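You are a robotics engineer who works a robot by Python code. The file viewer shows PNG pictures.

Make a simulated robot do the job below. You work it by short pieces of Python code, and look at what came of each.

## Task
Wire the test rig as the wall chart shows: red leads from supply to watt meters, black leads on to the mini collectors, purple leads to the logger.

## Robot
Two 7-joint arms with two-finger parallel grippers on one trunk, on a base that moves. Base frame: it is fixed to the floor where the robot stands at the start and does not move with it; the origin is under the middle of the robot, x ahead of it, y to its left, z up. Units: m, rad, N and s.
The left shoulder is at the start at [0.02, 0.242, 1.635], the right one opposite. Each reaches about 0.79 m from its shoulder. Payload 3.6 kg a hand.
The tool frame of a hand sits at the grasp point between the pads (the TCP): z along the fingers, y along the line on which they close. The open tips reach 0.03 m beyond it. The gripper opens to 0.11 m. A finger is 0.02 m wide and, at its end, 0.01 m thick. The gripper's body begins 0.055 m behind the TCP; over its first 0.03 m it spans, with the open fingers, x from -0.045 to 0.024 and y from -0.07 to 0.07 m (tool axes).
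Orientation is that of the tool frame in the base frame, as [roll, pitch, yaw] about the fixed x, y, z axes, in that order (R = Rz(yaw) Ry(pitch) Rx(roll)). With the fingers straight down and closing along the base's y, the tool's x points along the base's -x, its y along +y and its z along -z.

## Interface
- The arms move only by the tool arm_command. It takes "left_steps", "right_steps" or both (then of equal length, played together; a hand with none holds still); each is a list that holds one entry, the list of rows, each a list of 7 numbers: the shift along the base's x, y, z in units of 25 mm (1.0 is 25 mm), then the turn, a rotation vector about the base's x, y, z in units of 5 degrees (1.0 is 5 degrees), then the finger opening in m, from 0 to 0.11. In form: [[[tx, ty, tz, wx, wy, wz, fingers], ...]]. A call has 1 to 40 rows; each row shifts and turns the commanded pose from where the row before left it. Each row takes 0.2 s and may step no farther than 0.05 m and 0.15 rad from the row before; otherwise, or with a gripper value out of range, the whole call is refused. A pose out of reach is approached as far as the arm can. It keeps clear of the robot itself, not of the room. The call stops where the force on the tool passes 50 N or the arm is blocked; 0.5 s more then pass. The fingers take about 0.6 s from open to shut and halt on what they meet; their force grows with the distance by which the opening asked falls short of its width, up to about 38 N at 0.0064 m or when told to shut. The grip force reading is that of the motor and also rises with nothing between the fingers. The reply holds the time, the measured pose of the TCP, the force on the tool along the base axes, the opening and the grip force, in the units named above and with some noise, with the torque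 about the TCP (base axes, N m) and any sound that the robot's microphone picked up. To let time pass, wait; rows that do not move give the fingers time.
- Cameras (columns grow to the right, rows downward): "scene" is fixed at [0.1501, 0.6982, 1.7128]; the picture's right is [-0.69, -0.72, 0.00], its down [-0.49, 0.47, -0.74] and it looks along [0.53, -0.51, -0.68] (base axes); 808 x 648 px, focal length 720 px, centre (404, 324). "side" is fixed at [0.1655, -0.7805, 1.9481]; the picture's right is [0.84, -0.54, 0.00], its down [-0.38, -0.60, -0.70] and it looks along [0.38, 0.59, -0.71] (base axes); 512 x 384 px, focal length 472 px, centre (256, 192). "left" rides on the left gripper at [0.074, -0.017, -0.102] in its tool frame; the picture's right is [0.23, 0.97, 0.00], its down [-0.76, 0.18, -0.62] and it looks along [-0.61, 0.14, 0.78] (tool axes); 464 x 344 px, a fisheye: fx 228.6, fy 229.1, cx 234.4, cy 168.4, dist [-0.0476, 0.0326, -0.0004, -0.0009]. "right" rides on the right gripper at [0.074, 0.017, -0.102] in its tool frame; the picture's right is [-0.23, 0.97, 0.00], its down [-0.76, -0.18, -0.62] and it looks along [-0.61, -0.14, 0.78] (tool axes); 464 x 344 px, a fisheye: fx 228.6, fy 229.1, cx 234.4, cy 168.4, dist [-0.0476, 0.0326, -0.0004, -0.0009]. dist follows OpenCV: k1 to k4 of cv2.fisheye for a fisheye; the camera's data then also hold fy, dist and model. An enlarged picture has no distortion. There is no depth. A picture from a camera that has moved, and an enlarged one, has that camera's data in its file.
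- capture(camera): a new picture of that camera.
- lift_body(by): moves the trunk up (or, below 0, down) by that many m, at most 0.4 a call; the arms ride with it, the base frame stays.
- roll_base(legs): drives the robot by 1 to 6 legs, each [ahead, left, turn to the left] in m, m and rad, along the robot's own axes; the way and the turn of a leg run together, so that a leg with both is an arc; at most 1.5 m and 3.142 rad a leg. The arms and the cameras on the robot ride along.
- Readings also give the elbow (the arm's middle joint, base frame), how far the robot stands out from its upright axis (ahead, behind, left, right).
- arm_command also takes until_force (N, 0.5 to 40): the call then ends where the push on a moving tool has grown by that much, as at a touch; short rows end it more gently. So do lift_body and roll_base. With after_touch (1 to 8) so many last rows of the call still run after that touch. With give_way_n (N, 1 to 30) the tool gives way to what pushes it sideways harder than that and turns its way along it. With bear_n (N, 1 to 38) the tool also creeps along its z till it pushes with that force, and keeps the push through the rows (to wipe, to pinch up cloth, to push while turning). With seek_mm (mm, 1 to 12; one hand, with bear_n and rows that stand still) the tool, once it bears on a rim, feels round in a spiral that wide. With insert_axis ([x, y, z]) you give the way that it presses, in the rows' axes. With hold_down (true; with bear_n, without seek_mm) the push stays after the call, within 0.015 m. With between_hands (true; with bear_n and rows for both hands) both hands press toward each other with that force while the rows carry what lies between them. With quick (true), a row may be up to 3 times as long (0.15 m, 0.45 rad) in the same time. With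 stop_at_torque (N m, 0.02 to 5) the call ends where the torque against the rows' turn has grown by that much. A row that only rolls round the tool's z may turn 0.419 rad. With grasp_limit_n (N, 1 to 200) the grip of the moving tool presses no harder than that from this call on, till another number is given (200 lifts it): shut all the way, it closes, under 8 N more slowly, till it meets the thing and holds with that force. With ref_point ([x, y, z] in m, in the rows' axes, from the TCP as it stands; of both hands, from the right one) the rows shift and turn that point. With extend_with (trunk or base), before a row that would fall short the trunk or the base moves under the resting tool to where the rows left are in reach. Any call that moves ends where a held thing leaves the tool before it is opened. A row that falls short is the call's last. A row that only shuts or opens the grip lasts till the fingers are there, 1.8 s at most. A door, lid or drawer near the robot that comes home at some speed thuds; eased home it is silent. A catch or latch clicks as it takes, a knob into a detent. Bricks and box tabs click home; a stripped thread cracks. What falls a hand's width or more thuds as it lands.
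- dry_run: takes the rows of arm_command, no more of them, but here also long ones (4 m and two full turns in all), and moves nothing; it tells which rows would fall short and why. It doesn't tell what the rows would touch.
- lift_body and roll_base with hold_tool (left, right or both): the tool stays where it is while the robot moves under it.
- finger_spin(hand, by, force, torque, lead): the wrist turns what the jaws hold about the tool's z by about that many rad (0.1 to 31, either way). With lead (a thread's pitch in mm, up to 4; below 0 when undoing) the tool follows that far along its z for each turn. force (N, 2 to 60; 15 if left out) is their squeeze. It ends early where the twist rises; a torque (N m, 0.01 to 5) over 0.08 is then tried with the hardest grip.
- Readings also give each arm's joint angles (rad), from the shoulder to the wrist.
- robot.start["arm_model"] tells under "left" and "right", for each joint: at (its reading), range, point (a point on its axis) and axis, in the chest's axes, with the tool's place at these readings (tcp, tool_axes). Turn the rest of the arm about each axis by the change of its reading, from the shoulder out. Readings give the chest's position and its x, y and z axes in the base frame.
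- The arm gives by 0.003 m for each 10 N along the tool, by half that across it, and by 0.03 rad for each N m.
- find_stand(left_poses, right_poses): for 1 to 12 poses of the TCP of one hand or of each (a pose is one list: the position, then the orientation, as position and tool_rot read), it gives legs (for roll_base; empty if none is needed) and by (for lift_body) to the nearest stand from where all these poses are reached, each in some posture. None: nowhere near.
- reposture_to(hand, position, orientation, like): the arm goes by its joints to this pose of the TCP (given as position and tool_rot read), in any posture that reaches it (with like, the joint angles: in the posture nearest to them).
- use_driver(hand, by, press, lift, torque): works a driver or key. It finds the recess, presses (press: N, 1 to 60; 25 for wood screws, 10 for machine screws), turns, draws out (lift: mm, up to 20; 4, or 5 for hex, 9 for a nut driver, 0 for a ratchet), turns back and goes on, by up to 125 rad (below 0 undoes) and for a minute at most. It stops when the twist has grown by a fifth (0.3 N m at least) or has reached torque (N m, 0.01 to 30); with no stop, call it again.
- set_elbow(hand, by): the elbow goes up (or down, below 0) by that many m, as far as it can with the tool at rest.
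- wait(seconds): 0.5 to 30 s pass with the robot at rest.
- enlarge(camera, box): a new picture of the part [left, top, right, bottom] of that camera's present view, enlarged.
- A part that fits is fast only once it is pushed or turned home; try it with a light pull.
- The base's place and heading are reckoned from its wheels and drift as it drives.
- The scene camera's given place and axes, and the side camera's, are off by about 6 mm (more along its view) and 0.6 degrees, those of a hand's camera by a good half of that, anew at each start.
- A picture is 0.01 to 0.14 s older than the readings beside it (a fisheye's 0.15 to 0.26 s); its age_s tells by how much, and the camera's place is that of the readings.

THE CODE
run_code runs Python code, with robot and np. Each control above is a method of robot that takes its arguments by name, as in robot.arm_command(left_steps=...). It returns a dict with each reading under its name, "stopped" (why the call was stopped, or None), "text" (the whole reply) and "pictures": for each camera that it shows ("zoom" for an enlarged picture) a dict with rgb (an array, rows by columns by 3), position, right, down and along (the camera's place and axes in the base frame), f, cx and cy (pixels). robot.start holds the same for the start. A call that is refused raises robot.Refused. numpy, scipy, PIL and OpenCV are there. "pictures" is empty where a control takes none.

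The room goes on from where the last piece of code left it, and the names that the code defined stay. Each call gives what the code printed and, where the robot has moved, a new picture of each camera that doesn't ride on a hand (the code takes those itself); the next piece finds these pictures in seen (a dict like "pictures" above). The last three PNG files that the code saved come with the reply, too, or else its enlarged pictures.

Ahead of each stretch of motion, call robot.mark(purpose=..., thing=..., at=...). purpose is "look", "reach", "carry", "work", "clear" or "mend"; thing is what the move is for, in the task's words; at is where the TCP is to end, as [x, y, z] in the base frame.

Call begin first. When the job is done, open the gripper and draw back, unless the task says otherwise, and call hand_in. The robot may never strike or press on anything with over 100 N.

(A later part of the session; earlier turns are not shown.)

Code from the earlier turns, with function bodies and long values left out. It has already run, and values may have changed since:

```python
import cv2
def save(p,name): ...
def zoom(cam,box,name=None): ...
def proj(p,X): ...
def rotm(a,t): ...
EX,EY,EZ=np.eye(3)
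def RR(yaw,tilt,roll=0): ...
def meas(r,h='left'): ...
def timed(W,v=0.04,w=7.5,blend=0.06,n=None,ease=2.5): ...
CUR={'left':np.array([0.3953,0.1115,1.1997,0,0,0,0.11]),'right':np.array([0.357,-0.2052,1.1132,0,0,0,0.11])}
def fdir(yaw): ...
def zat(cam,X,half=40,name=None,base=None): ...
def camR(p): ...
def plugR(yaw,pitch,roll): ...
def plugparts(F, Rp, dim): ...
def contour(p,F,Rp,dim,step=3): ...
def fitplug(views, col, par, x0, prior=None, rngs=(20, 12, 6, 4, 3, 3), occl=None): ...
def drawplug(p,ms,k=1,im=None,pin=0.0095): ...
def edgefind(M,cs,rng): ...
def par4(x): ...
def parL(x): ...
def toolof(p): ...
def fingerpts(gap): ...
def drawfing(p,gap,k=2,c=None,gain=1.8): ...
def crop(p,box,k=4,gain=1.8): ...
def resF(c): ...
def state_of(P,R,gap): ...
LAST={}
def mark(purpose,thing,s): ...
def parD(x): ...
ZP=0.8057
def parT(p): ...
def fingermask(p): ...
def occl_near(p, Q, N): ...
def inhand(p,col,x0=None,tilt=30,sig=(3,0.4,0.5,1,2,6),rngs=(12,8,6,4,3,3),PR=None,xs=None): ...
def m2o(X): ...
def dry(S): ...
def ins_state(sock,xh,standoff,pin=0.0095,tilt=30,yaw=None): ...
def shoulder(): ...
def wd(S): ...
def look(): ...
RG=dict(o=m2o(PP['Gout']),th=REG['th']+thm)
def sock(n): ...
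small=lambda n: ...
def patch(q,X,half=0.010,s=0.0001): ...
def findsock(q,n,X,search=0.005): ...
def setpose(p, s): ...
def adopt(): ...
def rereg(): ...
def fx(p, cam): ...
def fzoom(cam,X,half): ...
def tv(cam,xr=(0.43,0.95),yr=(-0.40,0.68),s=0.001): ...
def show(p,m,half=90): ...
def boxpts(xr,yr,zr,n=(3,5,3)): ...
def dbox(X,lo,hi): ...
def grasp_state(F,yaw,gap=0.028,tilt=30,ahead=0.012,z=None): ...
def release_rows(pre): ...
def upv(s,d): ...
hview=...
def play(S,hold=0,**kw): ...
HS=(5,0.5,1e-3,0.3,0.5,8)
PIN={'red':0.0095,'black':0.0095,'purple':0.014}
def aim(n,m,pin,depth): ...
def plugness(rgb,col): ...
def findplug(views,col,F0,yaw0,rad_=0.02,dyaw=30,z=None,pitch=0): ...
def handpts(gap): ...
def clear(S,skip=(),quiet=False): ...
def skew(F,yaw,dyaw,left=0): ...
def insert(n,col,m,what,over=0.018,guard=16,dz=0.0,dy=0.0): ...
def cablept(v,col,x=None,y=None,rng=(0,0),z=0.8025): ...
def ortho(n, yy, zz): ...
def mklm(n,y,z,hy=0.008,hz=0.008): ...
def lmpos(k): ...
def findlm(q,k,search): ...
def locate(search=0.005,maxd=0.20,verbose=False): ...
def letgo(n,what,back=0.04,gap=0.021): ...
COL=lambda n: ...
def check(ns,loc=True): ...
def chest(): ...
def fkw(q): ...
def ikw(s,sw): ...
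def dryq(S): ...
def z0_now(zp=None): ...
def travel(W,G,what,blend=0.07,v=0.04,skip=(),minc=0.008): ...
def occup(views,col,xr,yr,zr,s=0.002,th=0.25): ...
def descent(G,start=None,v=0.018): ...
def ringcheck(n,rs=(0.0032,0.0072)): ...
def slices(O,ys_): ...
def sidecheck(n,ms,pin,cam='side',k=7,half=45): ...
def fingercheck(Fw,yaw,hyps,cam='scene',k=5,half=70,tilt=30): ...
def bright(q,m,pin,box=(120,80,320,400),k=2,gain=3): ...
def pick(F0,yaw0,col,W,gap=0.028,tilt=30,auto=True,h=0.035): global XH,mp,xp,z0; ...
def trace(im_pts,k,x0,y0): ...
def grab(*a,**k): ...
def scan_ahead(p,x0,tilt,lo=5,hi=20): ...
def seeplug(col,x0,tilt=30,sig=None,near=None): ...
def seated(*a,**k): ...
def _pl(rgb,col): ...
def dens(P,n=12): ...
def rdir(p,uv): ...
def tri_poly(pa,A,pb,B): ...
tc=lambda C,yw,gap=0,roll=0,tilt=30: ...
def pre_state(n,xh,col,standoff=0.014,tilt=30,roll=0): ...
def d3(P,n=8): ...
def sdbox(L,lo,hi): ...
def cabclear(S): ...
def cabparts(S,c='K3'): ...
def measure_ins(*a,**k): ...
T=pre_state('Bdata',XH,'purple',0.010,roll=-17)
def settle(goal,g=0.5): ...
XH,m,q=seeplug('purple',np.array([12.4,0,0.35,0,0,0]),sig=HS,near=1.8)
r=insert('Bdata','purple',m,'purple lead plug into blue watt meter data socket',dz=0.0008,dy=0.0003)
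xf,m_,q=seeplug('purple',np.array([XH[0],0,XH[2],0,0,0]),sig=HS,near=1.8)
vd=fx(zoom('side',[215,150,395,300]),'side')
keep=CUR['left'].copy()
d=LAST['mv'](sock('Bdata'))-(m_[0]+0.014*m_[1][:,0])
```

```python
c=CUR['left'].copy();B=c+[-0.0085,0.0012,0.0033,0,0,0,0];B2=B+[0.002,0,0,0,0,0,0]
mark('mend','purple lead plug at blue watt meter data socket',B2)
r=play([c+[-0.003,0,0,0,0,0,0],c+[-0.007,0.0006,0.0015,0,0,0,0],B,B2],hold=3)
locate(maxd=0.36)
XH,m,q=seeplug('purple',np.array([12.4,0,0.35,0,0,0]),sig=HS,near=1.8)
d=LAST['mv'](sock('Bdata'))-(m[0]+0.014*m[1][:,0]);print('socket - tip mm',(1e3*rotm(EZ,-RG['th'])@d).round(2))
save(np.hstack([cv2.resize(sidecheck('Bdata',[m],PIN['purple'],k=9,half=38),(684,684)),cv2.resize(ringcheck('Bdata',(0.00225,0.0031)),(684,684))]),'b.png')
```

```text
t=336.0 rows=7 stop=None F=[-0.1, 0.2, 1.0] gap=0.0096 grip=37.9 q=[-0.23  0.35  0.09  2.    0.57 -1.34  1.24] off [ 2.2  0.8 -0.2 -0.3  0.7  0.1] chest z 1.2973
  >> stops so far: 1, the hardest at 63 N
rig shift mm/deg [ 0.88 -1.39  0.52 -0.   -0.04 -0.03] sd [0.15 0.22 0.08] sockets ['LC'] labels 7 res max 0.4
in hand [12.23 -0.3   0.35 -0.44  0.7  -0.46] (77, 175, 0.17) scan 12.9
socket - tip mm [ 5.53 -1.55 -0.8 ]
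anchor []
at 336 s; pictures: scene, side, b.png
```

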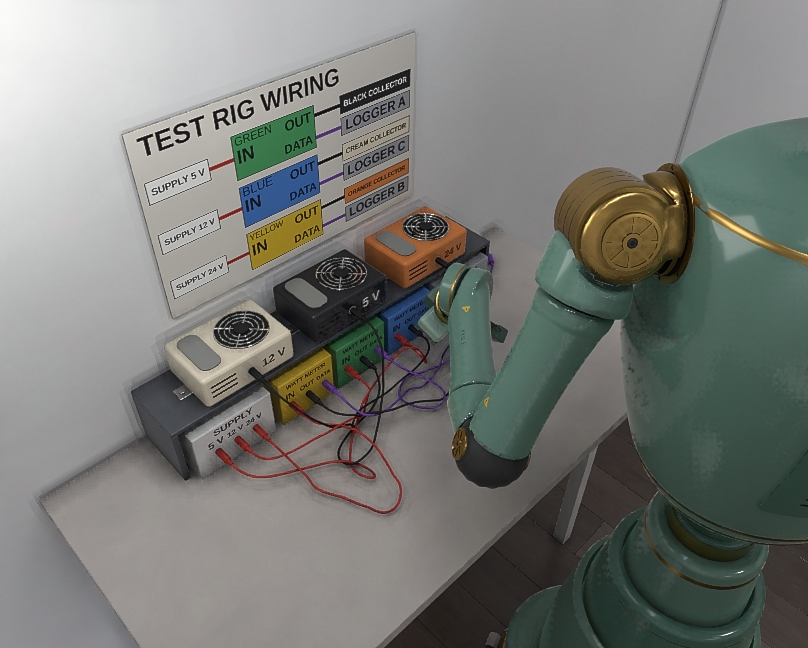

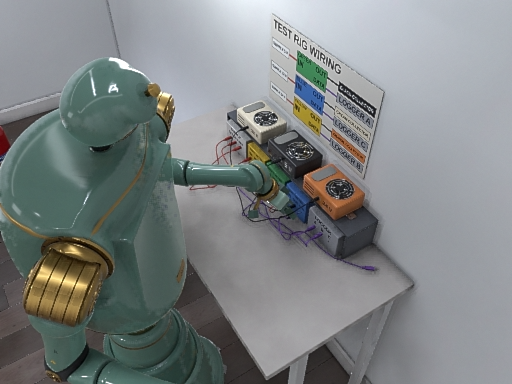

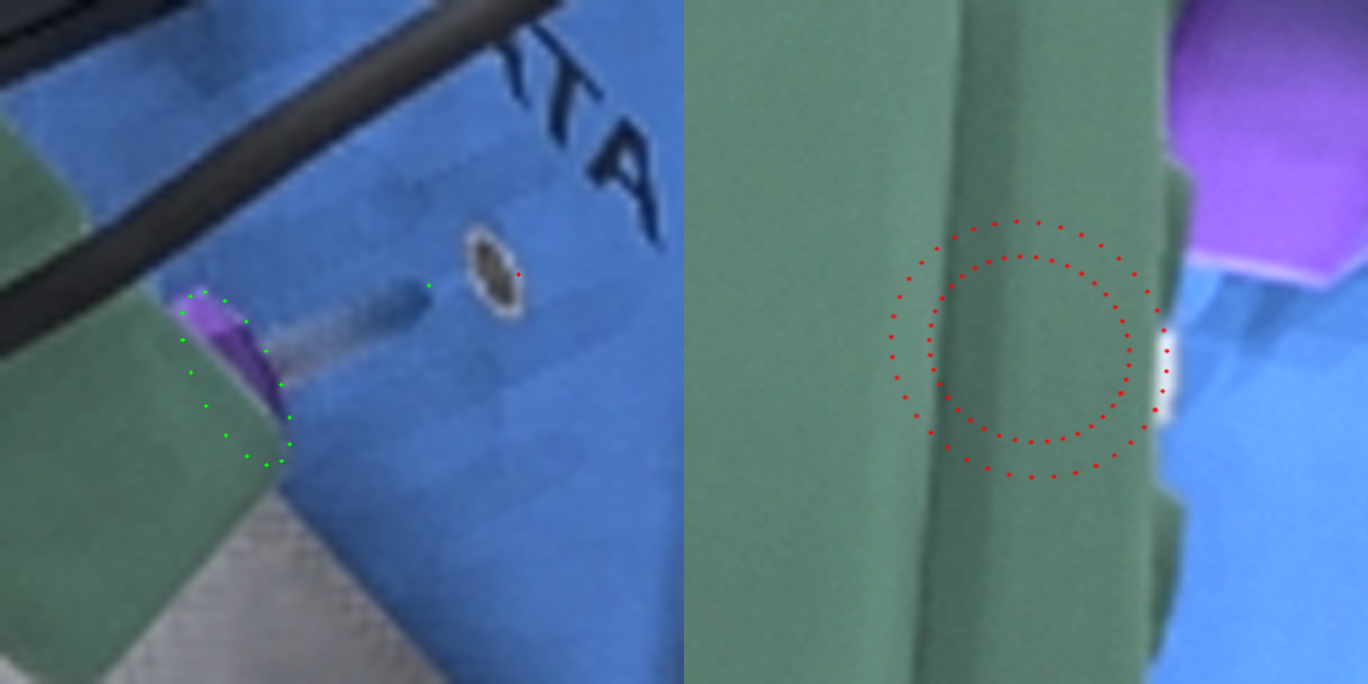

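```python
r=insert('Bdata','purple',m,'purple lead plug into blue watt meter data socket',dz=0.0006,dy=0.0011)
keep=CUR['left'].copy();CUR['left']=LAST['meas'].copy()
locate(search=0.004,maxd=0.36);xf,m_,q=seeplug('purple',np.array([XH[0],0,XH[2],0,0,0]),sig=HS,near=1.8)
print('socket - plug front mm',(1e3*rotm(EZ,-RG['th'])@(LAST['mv'](sock('Bdata'))-m_[0])).round(2));CUR['left']=keep
if 'snap' in r['text']:
    letgo('Bdata','purple lead plug in blue watt meter data socket',gap=0.0165,back=0.05)
    locate(maxd=0.3);save(check(['Bdata'],loc=False),'c.png')
save(cv2.resize(LAST['p']['rgb'],(928,688),interpolation=cv2.INTER_CUBIC),'a.png')
vd=fx(zoom('side',[215,150,395,300]),'side');save(cv2.resize(vd['rgb'],None,fx=2.4,fy=2.4,interpolation=cv2.INTER_CUBIC),'b.png')
```

```text
t=339.5 rows=19 stop=stopped in row 15 (left hand): the force on the tool changed by as much as was asked; the commanded pose now lies on the row's line, as far along as the tool got F=[-4.7, 2.4, 1.2] gap=0.0096 grip=37.7 q=[-0.17  0.37  0.1   1.95  0.61 -1.36  1.23] off [-18.2  -1.   -0.1   0.4  -0.2   0.1] chest z 1.2973
  >> heard: snap
  >> stops so far: 1, the hardest at 63 N
   resynced
short of home mm [ 0.2  0.6 -0.5]
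rig shift mm/deg [ 1.46 -0.87  0.69 -0.01 -0.03 -0.05] sd [0.09 0.11 0.06] sockets ['LC'] labels 10 res max 0.9
in hand [12.37 -0.22  0.35 -0.25  1.13 -0.13] (63, 175, 0.21) scan 12.8
socket - plug front mm [ 0.66 -0.43 -0.61]
t=341.2 rows=6 stop=None F=[0.7, -0.6, -0.2] gap=0.0166 grip=0.0 q=[-0.26  0.36  0.16  2.16  0.67 -1.52  1.29] off [ 0.2 -1.   2.5 -0.1  0.7 -0.2] chest z 1.2973
  >> stops so far: 1, the hardest at 63 N
rig shift mm/deg [-0.08 -0.18  2.45 -0.02  0.08 -0.09] sd [0.08 0.08 0.06] sockets ['LC'] labels 15 res max 1.0
   Bdata out by mm / yaw / pitch / roll [-0.6 -0.7  2.4 25.5] (181, 191, 1.18)
at 341 s; pictures: scene, side, c.png, a.png, b.png
```

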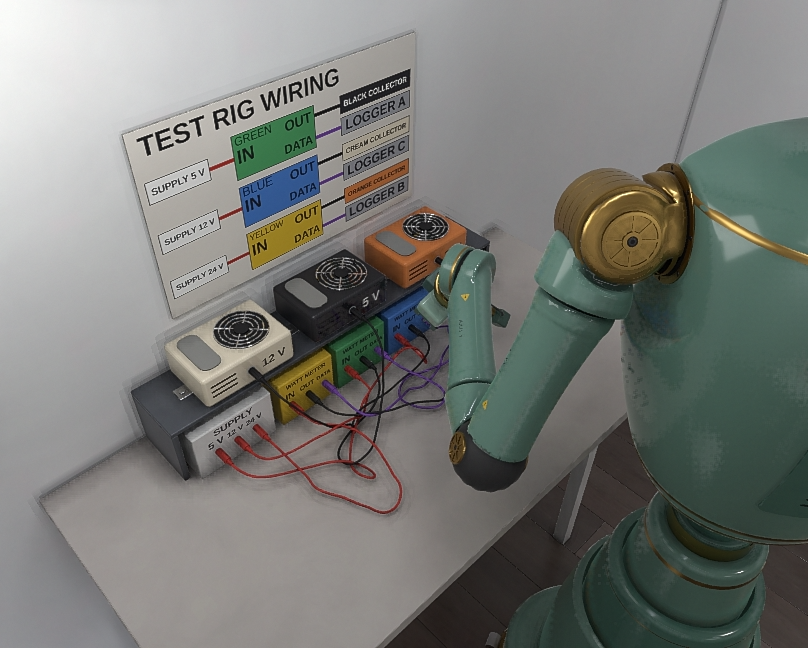

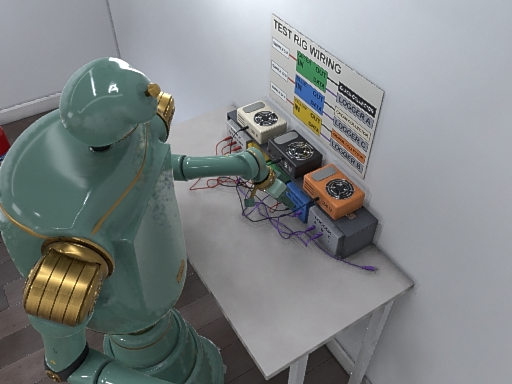

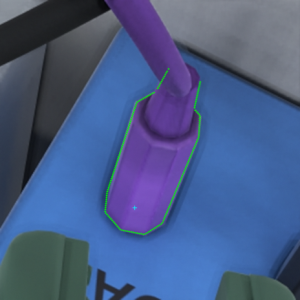

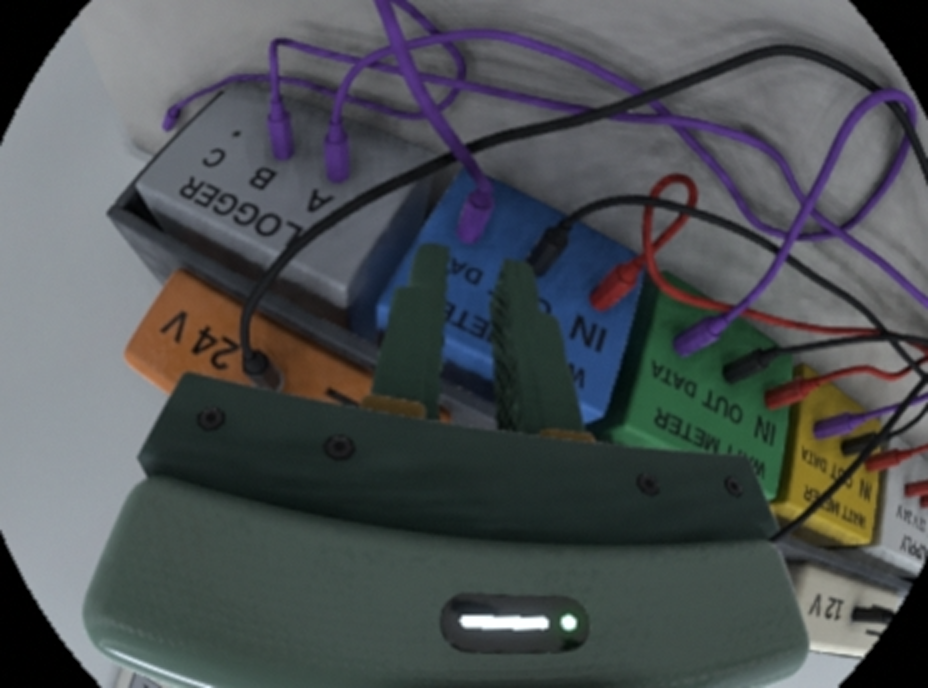

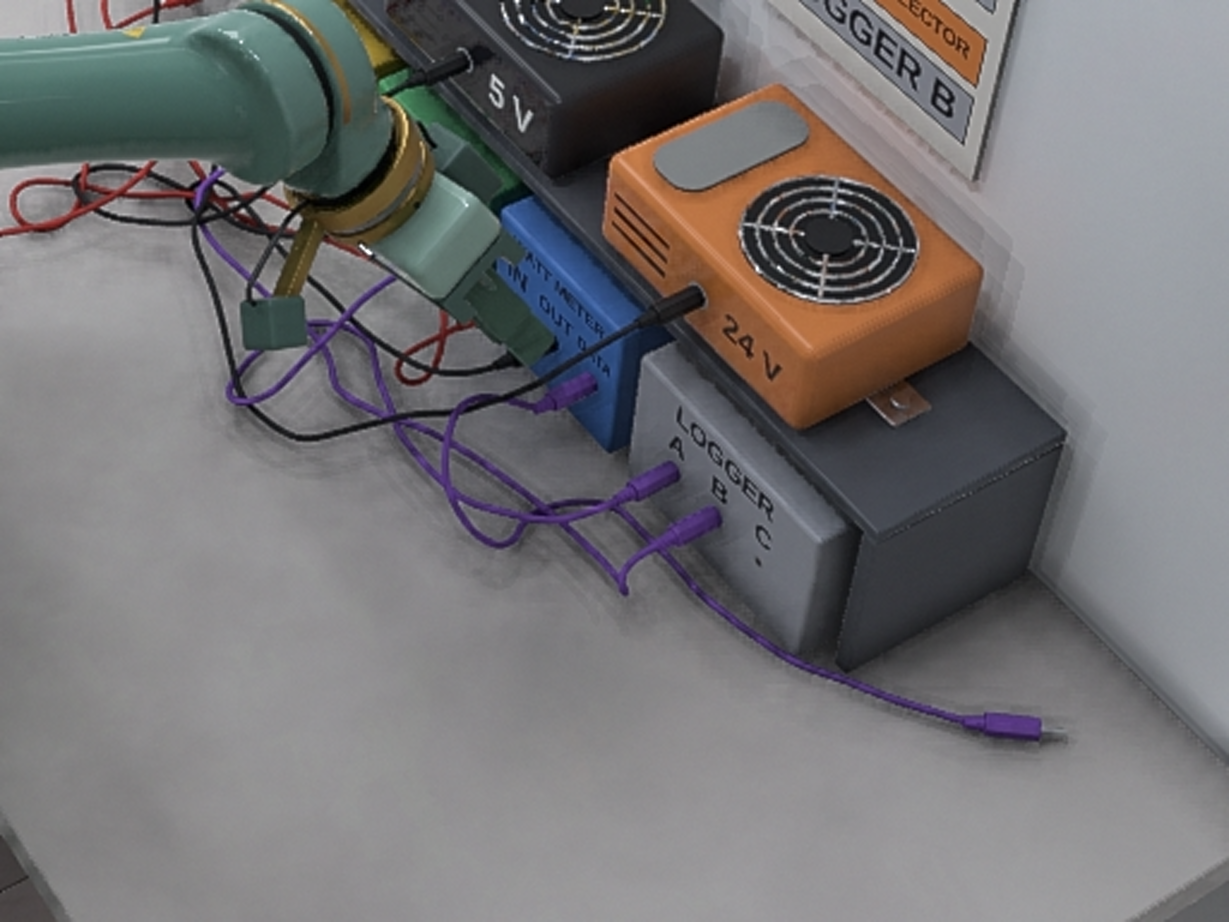

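```python
v=fzoom('side',np.array([0.87,-0.28,ZP]),43)
xa3,ma3=findplug([v],'purple',np.array([0.897,-0.275,ZP]),-38,rad_=0.015,dyaw=20);Fa3=ma3[0];ya3=xa3[2]
import io,contextlib
for tl in (30,35,40):
    for dy_ in (20,26,32):
        row=[]
        for lf in (-0.01,-0.018,-0.025):
            F_,y_=skew(Fa3,ya3,dy_,lf);G_=grasp_state(F_,y_,0.034-2*lf,tilt=tl)
            cl,_=clear([G_,G_+[0,0,0.035,0,0,0,0],G_+[0,0,0.06,0,0,0,0]],quiet=True);row.append((lf,cl,round(float(wd(np.array([G_]))[0]),3)))
        print(tl,dy_,row)
# the rig's right end as modelled, on the side picture
v=fzoom('side',np.array([0.88,-0.2,0.86]),60);im=cv2.resize(v['rgb'],None,fx=2,fy=2,interpolation=cv2.INTER_CUBIC);Rz=rotm(EZ,RG['th'])
for L in [(.011,-.346,z) for z in np.linspace(-.038,.075,12)]+[(x,-.346,.075) for x in np.linspace(.011,.15,14)]+[(x,-.346,-.038) for x in np.linspace(.011,.15,14)]:
    cv2.circle(im,tuple(np.round(proj(v,RG['o']+Rz@np.array(L))*2).astype(int)),2,(255,255,0),-1)
save(im,'a.png')
```

```text
plug [ 8.972e+02 -2.748e+02 -3.840e+01  2.000e-01] (50, 50, 0.12) coarse 0.47 [ 897. -275.  -40.]
30 20 [(-0.01, 0.0007, 0.581), (-0.018, 0.0078, 0.584), (-0.025, 0.0148, 0.587)]
30 26 [(-0.01, 0.0064, 0.586), (-0.018, 0.0143, 0.59), (-0.025, 0.0207, 0.594)]
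30 32 [(-0.01, 0.0123, 0.593), (-0.018, 0.0202, 0.597), (-0.025, 0.0253, 0.601)]
35 20 [(-0.01, 0.0, 0.574), (-0.018, 0.0078, 0.577), (-0.025, 0.0144, 0.58)]
35 26 [(-0.01, 0.0063, 0.58), (-0.018, 0.0143, 0.584), (-0.025, 0.0194, 0.587)]
35 32 [(-0.01, 0.0122, 0.587), (-0.018, 0.0202, 0.592), (-0.025, 0.0252, 0.596)]
40 20 [(-0.01, 0.0001, 0.569), (-0.018, 0.0078, 0.572), (-0.025, 0.0128, 0.575)]
40 26 [(-0.01, 0.0064, 0.576), (-0.018, 0.0143, 0.58), (-0.025, 0.0193, 0.583)]
40 32 [(-0.01, 0.0122, 0.584), (-0.018, 0.0202, 0.589), (-0.025, 0.0252, 0.593)]
at 341 s; pictures: a.png
```

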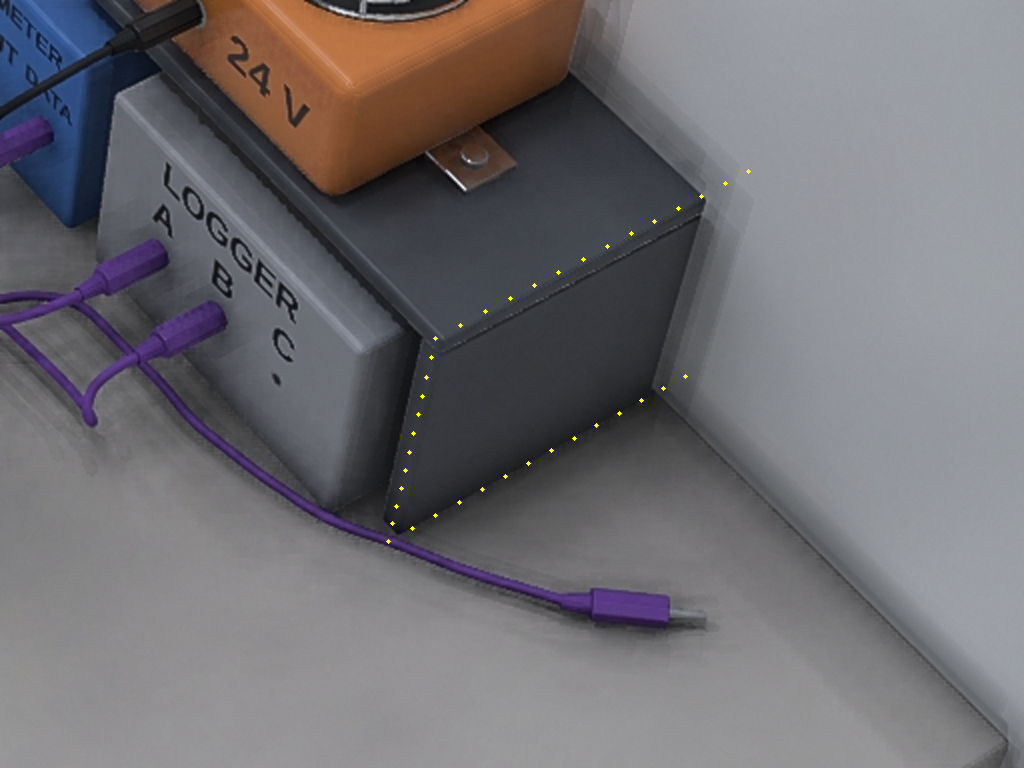

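```python
gp=0.070;F_,y_=skew(Fa3,ya3,26,-0.018);G=grasp_state(F_,y_,gp);PG=G+[0,-0.004,0.035,0,0,0,0];print(G.round(3),CUR['left'].round(3))
W=[[0.738,0.005,0.968,0,30,-6,0.025],[0.745,-0.12,0.975,-5,30,0,0.05],[0.82,-0.29,0.93,-11,30,0,gp],PG]
S=timed([CUR['left']]+[np.array(w,float) for w in W],blend=0.06,v=0.04);print(cabclear(S));clear(np.r_[S,[G]]);dry(np.r_[S,[G+[0,0,0.016,0,0,0,0]],[G],[G-[0,0,0.004,0,0,0,0]]])
save(im,'a.png')
```

```text
[  0.87   -0.279   0.832 -12.386  30.      0.      0.07 ] [ 7.6900e-01  1.3000e-02  9.0800e-01  1.0760e+00  3.0170e+01 -1.7185e+01
  1.6000e-02]
{'K3': (0.015, 'finger', 1)}
clear {'table': (0.0005, 'finger', 14), 'rig': (0.0143, 'palm', 14), 'wall': (0.083, 'finger', 14), 'plug': (0.0366, 'finger', 4)} wrist dist 0.293..0.590
dry: 17 every row is in reach
at 341 s; pictures: scene, side, a.png
```

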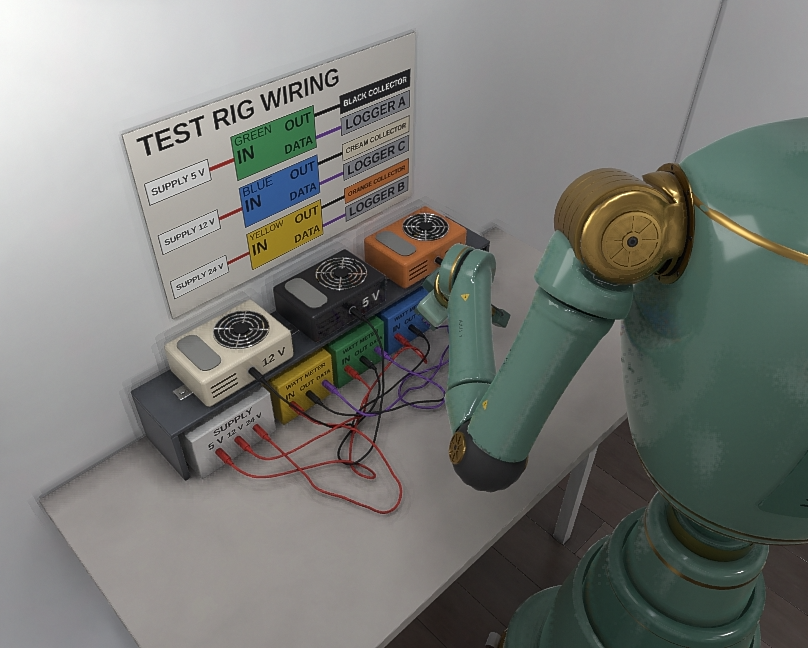

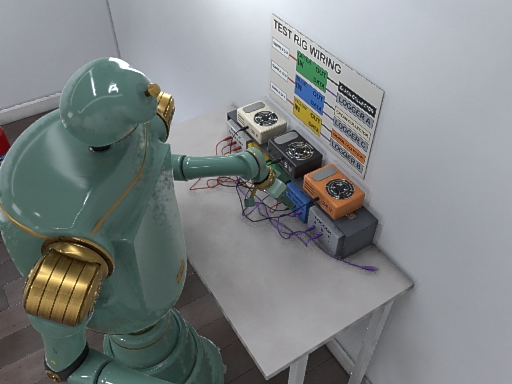

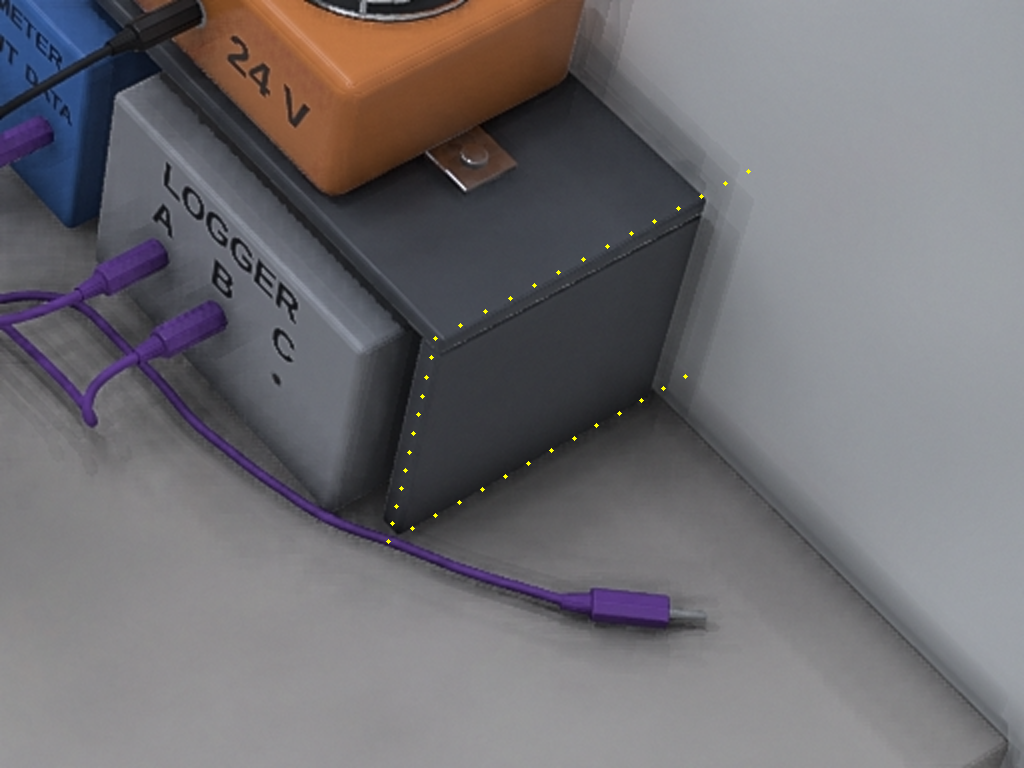

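```python
r=travel(W,G,('reach','purple lead plug'),blend=0.06,v=0.04)
if r is not None:
    v=hview(Fa3-0.014*fdir(ya3));xp,mp=findplug([v],'purple',Fa3,ya3,rad_=0.012,dyaw=12);im1=drawplug(v,mp,pin=PIN['purple'])
    save(np.hstack([im1,cv2.resize(LAST['p']['rgb'],(626,464),interpolation=cv2.INTER_CUBIC)]),'a.png')
vd=fzoom('side',np.array([0.86,-0.25,0.87]),55);save(cv2.resize(vd['rgb'],None,fx=1.5,fy=1.5,interpolation=cv2.INTER_CUBIC),'c.png')
save(fzoom('scene',np.array([0.86,-0.22,0.89]),67)['rgb'],'b.png')
```

```text
clear {'table': (0.0005, 'finger', 14), 'rig': (0.0143, 'palm', 14), 'wall': (0.083, 'finger', 14), 'plug': (0.0366, 'finger', 4)} wrist dist 0.293..0.590
t=344.5 rows=14 stop=None F=[0.6, 1.3, -0.9] gap=0.0696 grip=0.1 q=[ 0.82  0.06 -0.57  0.8   0.38 -1.33  1.3 ] off [-1.1  0.9 -1.2  0.1 -0.   0.5] chest z 1.2978
  >> stops so far: 1, the hardest at 63 N
plug [ 898.2 -274.4  -38.2    3.1] (171, 179, 0.26) coarse 0.48 [ 898.2 -274.8  -38.4]
at 344 s; pictures: scene, side, a.png, c.png, b.png
```

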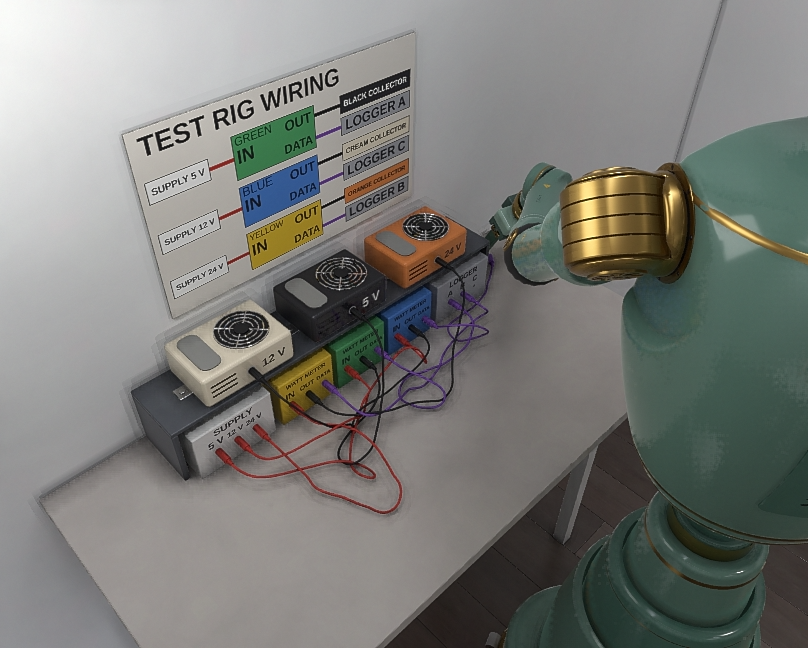

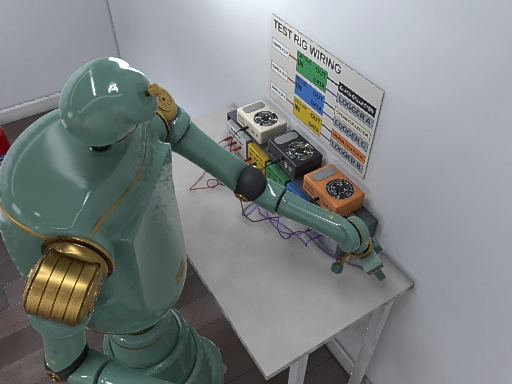

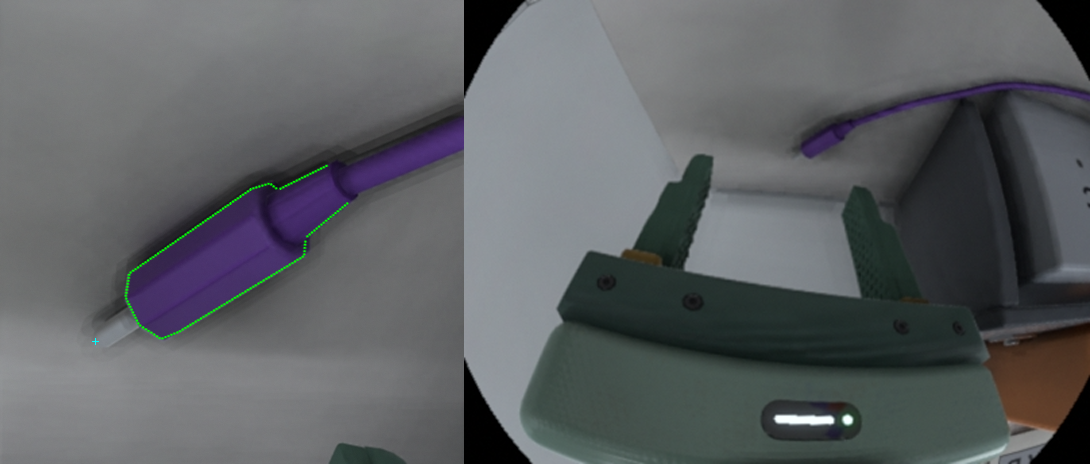

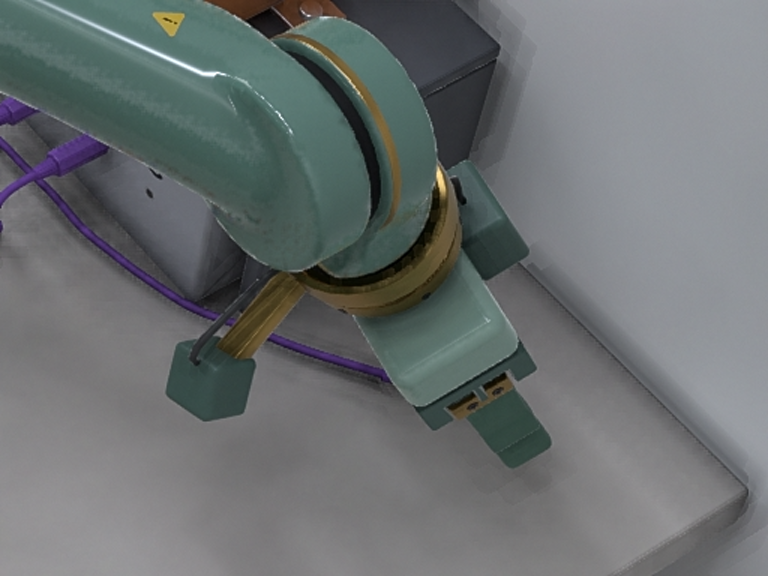

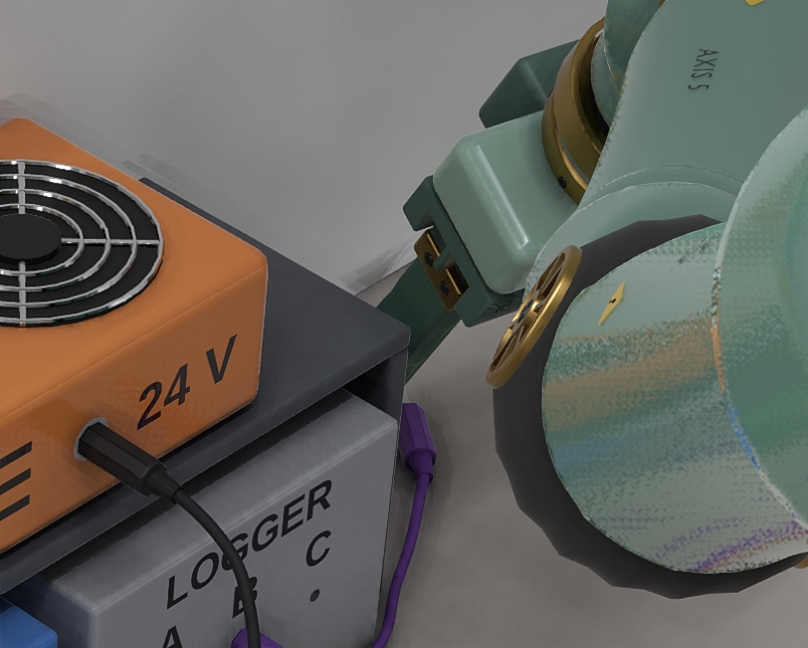

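```python
F_,y_=skew(mp[0],xp[2],26,-0.018);r=grab(F_,y_,'purple lead plug',gap=0.070,tilt=30);z0=0.35
XH,m,q=seeplug('purple',np.array([13,0,z0,0,0,0]),tilt=30,sig=HS,near=6)
save(np.hstack([drawplug(q,m,pin=PIN['purple']),cv2.resize(LAST['p']['rgb'],(626,464),interpolation=cv2.INTER_CUBIC)]),'a.png')
vd=fzoom('side',np.array([0.88,-0.28,0.83]),43);save(cv2.resize(vd['rgb'],None,fx=1.5,fy=1.5,interpolation=cv2.INTER_CUBIC),'c.png')
```

```text
t=348.5 rows=17 stop=None F=[0.4, 0.1, 1.7] gap=0.0098 grip=37.8 q=[ 0.85  0.03 -0.6   0.61  0.33 -1.14  1.27] off [ 0.9  1.   2.6 -0.  -0.1 -0. ] chest z 1.2978
  >> a touch in row 14; it went on from row 17
  >> stops so far: 1, the hardest at 63 N
   touch True corner z by reading 0.7994
in hand [ 9.98 -0.05  0.35  0.2   0.87  1.34] (108, 180, 0.35) scan 10.1
at 349 s; pictures: scene, side, a.png, c.png
```

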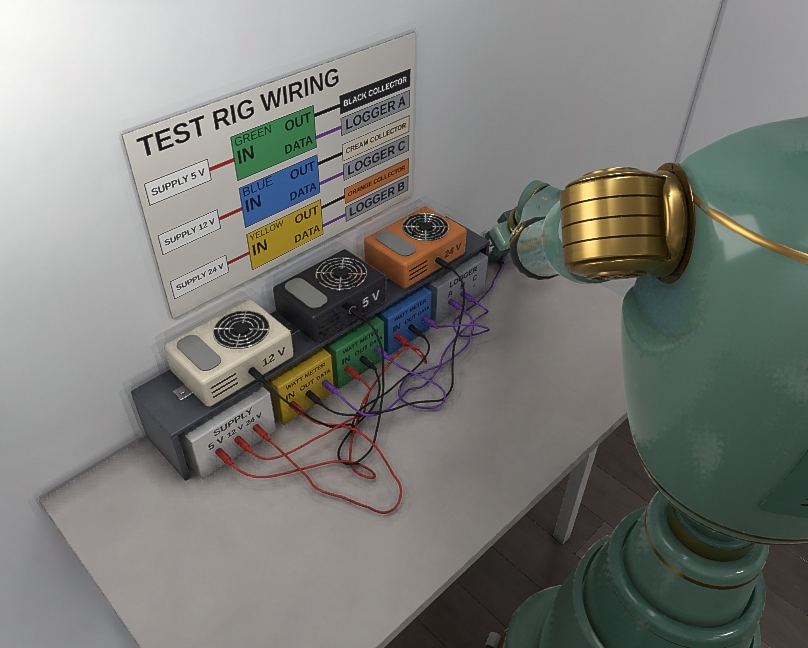

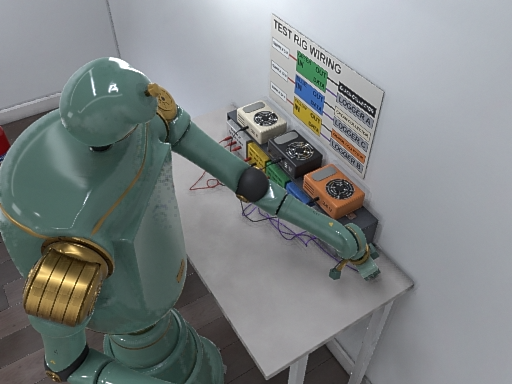

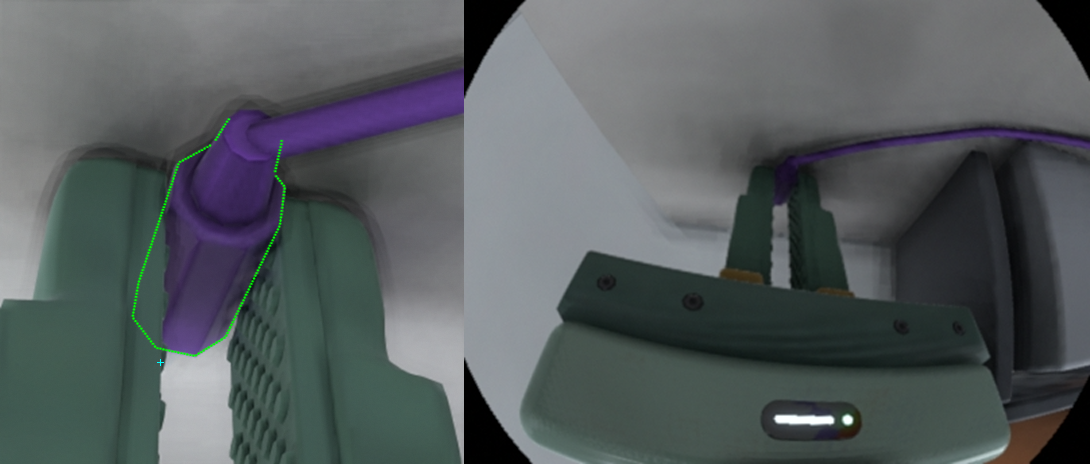

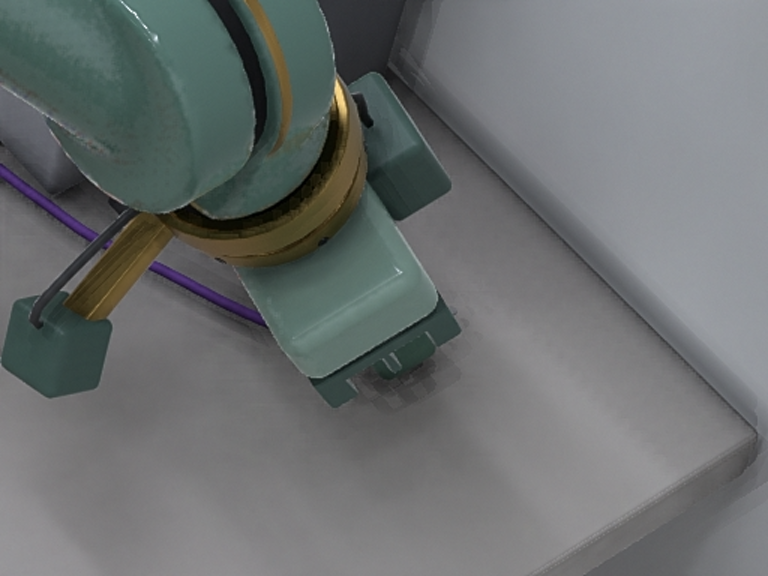

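```python
T=pre_state('LC',XH,'purple',0.010,roll=0);c=CUR['left']
W=[c+[-0.012,-0.003,0.025,0,0,0,0],tc((0.785,-0.27,0.85),-8),tc((0.748,-0.19,0.848),-1),T+[-0.028,-0.003,0.002,0,0,0,0],T]
S=timed([c]+[np.array(w,float) for w in W],blend=0.04,v=0.026);print(cabclear(S));cl,w=clear(S)
tips=np.array([s[:3]+0.03*RR(*s[3:6])[:,2]+0.024*fdir(s[3]) for s in S]);L=(tips-RG['o'])@rotm(EZ,RG['th'])
print('pin to rig',min(dbox(L,(0,-.328,-.05),(.15,.328,.056)).min(),dbox(L,(.011,-.346,-.05),(.15,.346,.075)).min()).round(4))
if cl>0.005 and dry(S):
    mark('carry','purple lead plug to logger C',T);r=play(S,hold=1)
    XH,m=measure_ins('LC','purple',XH,z0=z0,sig=HS)
    save(np.hstack([cv2.resize(sidecheck('LC',[m],PIN['purple']),(480,480)),cv2.resize(sidecheck('LC',[m],PIN['purple'],cam='scene',k=4,half=80),(480,480)),cv2.resize(ringcheck('LC',(0.00225,0.003)),(480,480))]),'b.png')
else: save(vd['rgb'],'a.png')
```

```text
{}
clear {'table': (0.0032, 'finger', 0), 'rig': (0.0137, 'palm', 0), 'wall': (0.0909, 'finger', 0), 'plug': (0.0135, 'finger', 12)} wrist dist 0.438..0.588
pin to rig 0.01
dry: 13 every row is in reach
t=351.8 rows=14 stop=None F=[0.1, 0.1, -0.2] gap=0.0098 grip=37.8 q=[ 0.25  0.17 -0.34  1.67  0.35 -1.82  1.59] off [ 0.2 -0.4  0.3 -0.  -0.1 -0.1] chest z 1.2975
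  >> stops so far: 1, the hardest at 63 N
rig shift mm/deg [-0.08 -0.05 -0.83  0.13  0.    0.02] sd [1.49 0.73 0.6 ] sockets [] labels 5 res max 0.3
in hand [ 9.39 -0.15  0.7   0.16  0.81  0.62] (93, 179, 0.16) scan 9.7
in hand [10.12 -0.04  0.35  0.11  1.25  0.2 ] (92, 178, 0.31) scan 9.8
socket - tip mm [ 9.71  0.21 -1.24]
anchor []
anchor []
at 352 s; pictures: scene, side, a.png, b.png
```

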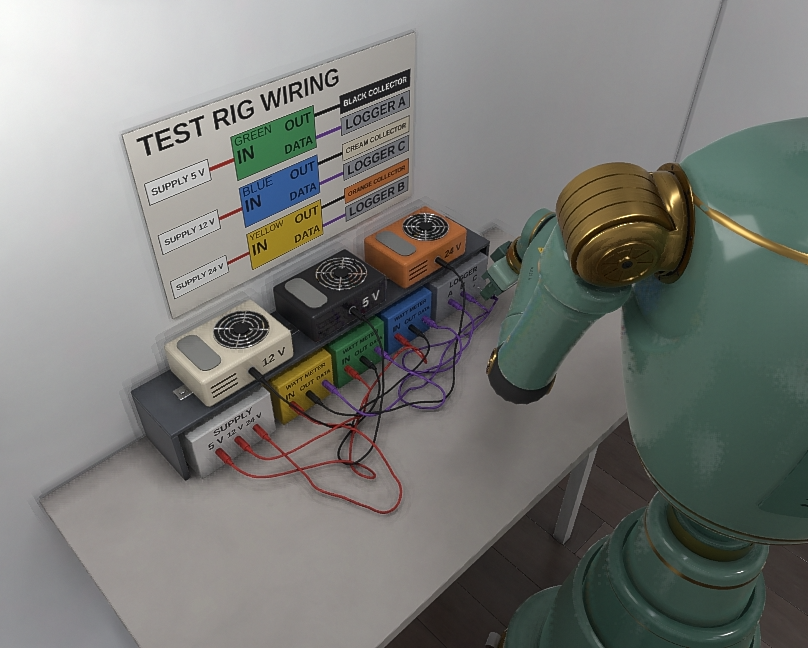

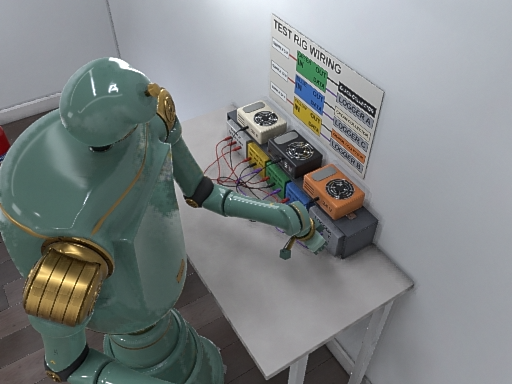

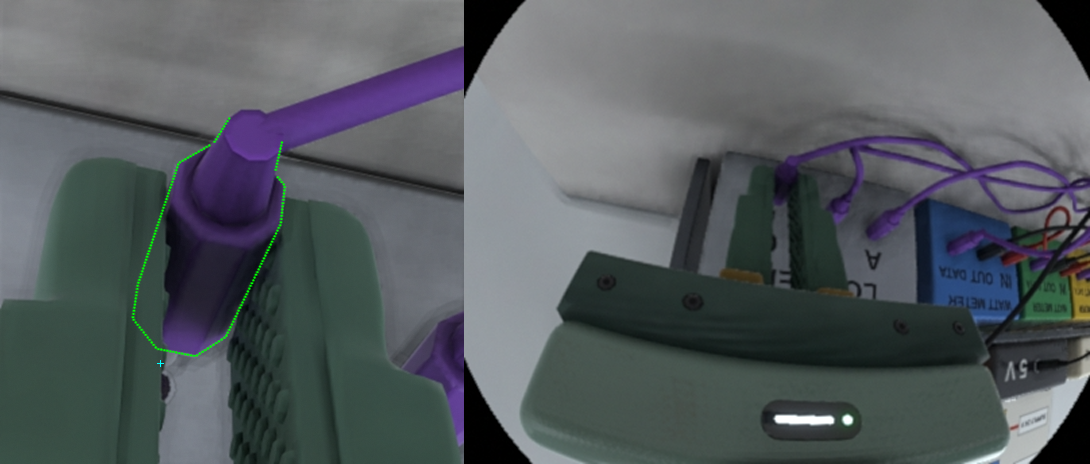

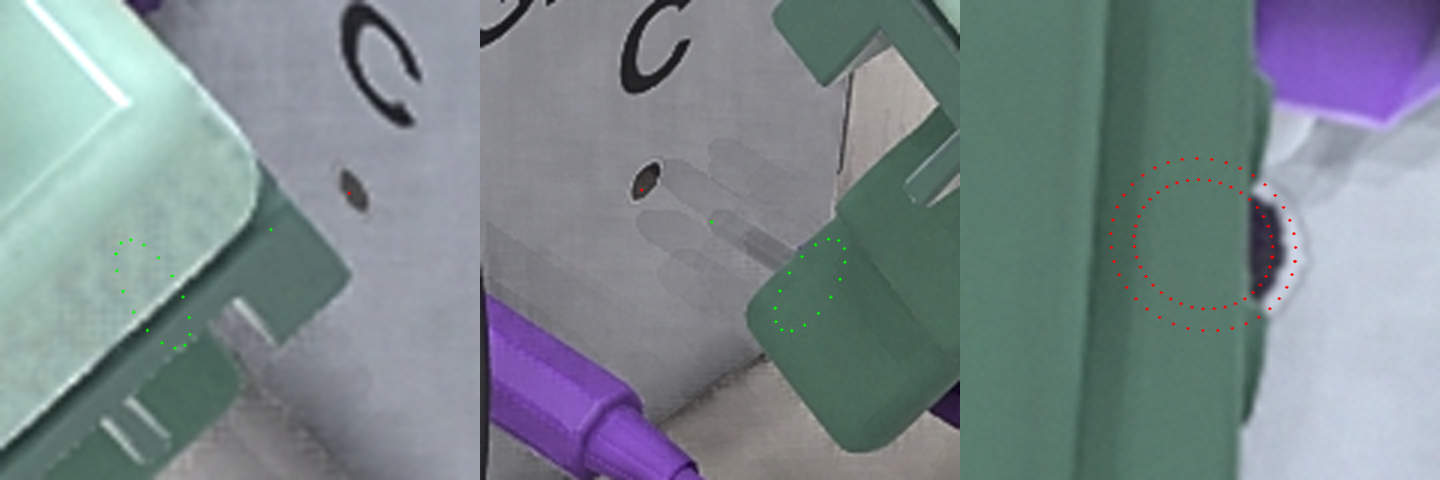

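```python
r=insert('LC','purple',m,'purple lead plug into logger C',dz=0.0003,dy=0.0001)
keep=CUR['left'].copy();CUR['left']=LAST['meas'].copy()
locate(search=0.004,maxd=0.3);xf,m_,q=seeplug('purple',np.array([XH[0],0,XH[2],0,0,0]),sig=HS,near=1.8)
print('socket - plug front mm',(1e3*rotm(EZ,-RG['th'])@(LAST['mv'](sock('LC'))-m_[0])).round(2));CUR['left']=keep
if 'snap' in r['text']:
    letgo('LC','purple lead plug in logger C',gap=0.021,back=0.05)
    locate(maxd=0.3);save(check(['LC','LB','LA'],loc=False),'c.png')
save(cv2.resize(LAST['p']['rgb'],(928,688),interpolation=cv2.INTER_CUBIC),'a.png')
save(fzoom('scene',sock('LB')-0.02*EX,67)['rgb'],'b.png')
```

```text
t=355.7 rows=20 stop=stopped in row 17 (left hand): the force on the tool changed by as much as was asked; the commanded pose now lies on the row's line, as far along as the tool got F=[-5.1, 2.0, 3.0] gap=0.0098 grip=37.8 q=[ 0.31  0.2  -0.33  1.6   0.39 -1.8   1.56] off [-18.1  -1.1   2.1  -0.1  -0.4   0.1] chest z 1.2973
  >> heard: snap
  >> stops so far: 1, the hardest at 63 N
   resynced
short of home mm [ 0.1  0.7 -2.7]
rig shift mm/deg [ 0.62 -0.72  1.05 -0.03  0.16 -0.06] sd [0.75 0.51 0.42] sockets [] labels 9 res max 0.4
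in hand [10.21  0.02  0.35  0.18  1.47  0.59] (91, 180, 0.35) scan 10.6
socket - plug front mm [ 0.97 -0.12 -0.69]
t=357.3 rows=6 stop=None F=[-0.6, -0.1, 0.3] gap=0.0206 grip=0.1 q=[ 0.26  0.12 -0.28  1.78  0.4  -2.    1.58] off [ 1.1  0.2 -1.6 -0.   0.5 -0. ] chest z 1.2987
  >> stops so far: 1, the hardest at 63 N
rig shift mm/deg [-1.58 -1.09  3.21  0.08  0.36  0.03] sd [0.47 0.23 0.32] sockets [] labels 12 res max 1.4
   LC out by mm / yaw / pitch / roll [-0.5 -0.8  3.2 -3.5] (192, 199, 0.91)
   LB out by mm / yaw / pitch / roll [-0.4 -2.3  3.   4.6] (185, 203, 0.78)
   LA out by mm / yaw / pitch / roll [-0.2 -2.   2.6 15.3] (188, 202, 0.62)
at 357 s; pictures: scene, side, c.png, a.png, b.png
```

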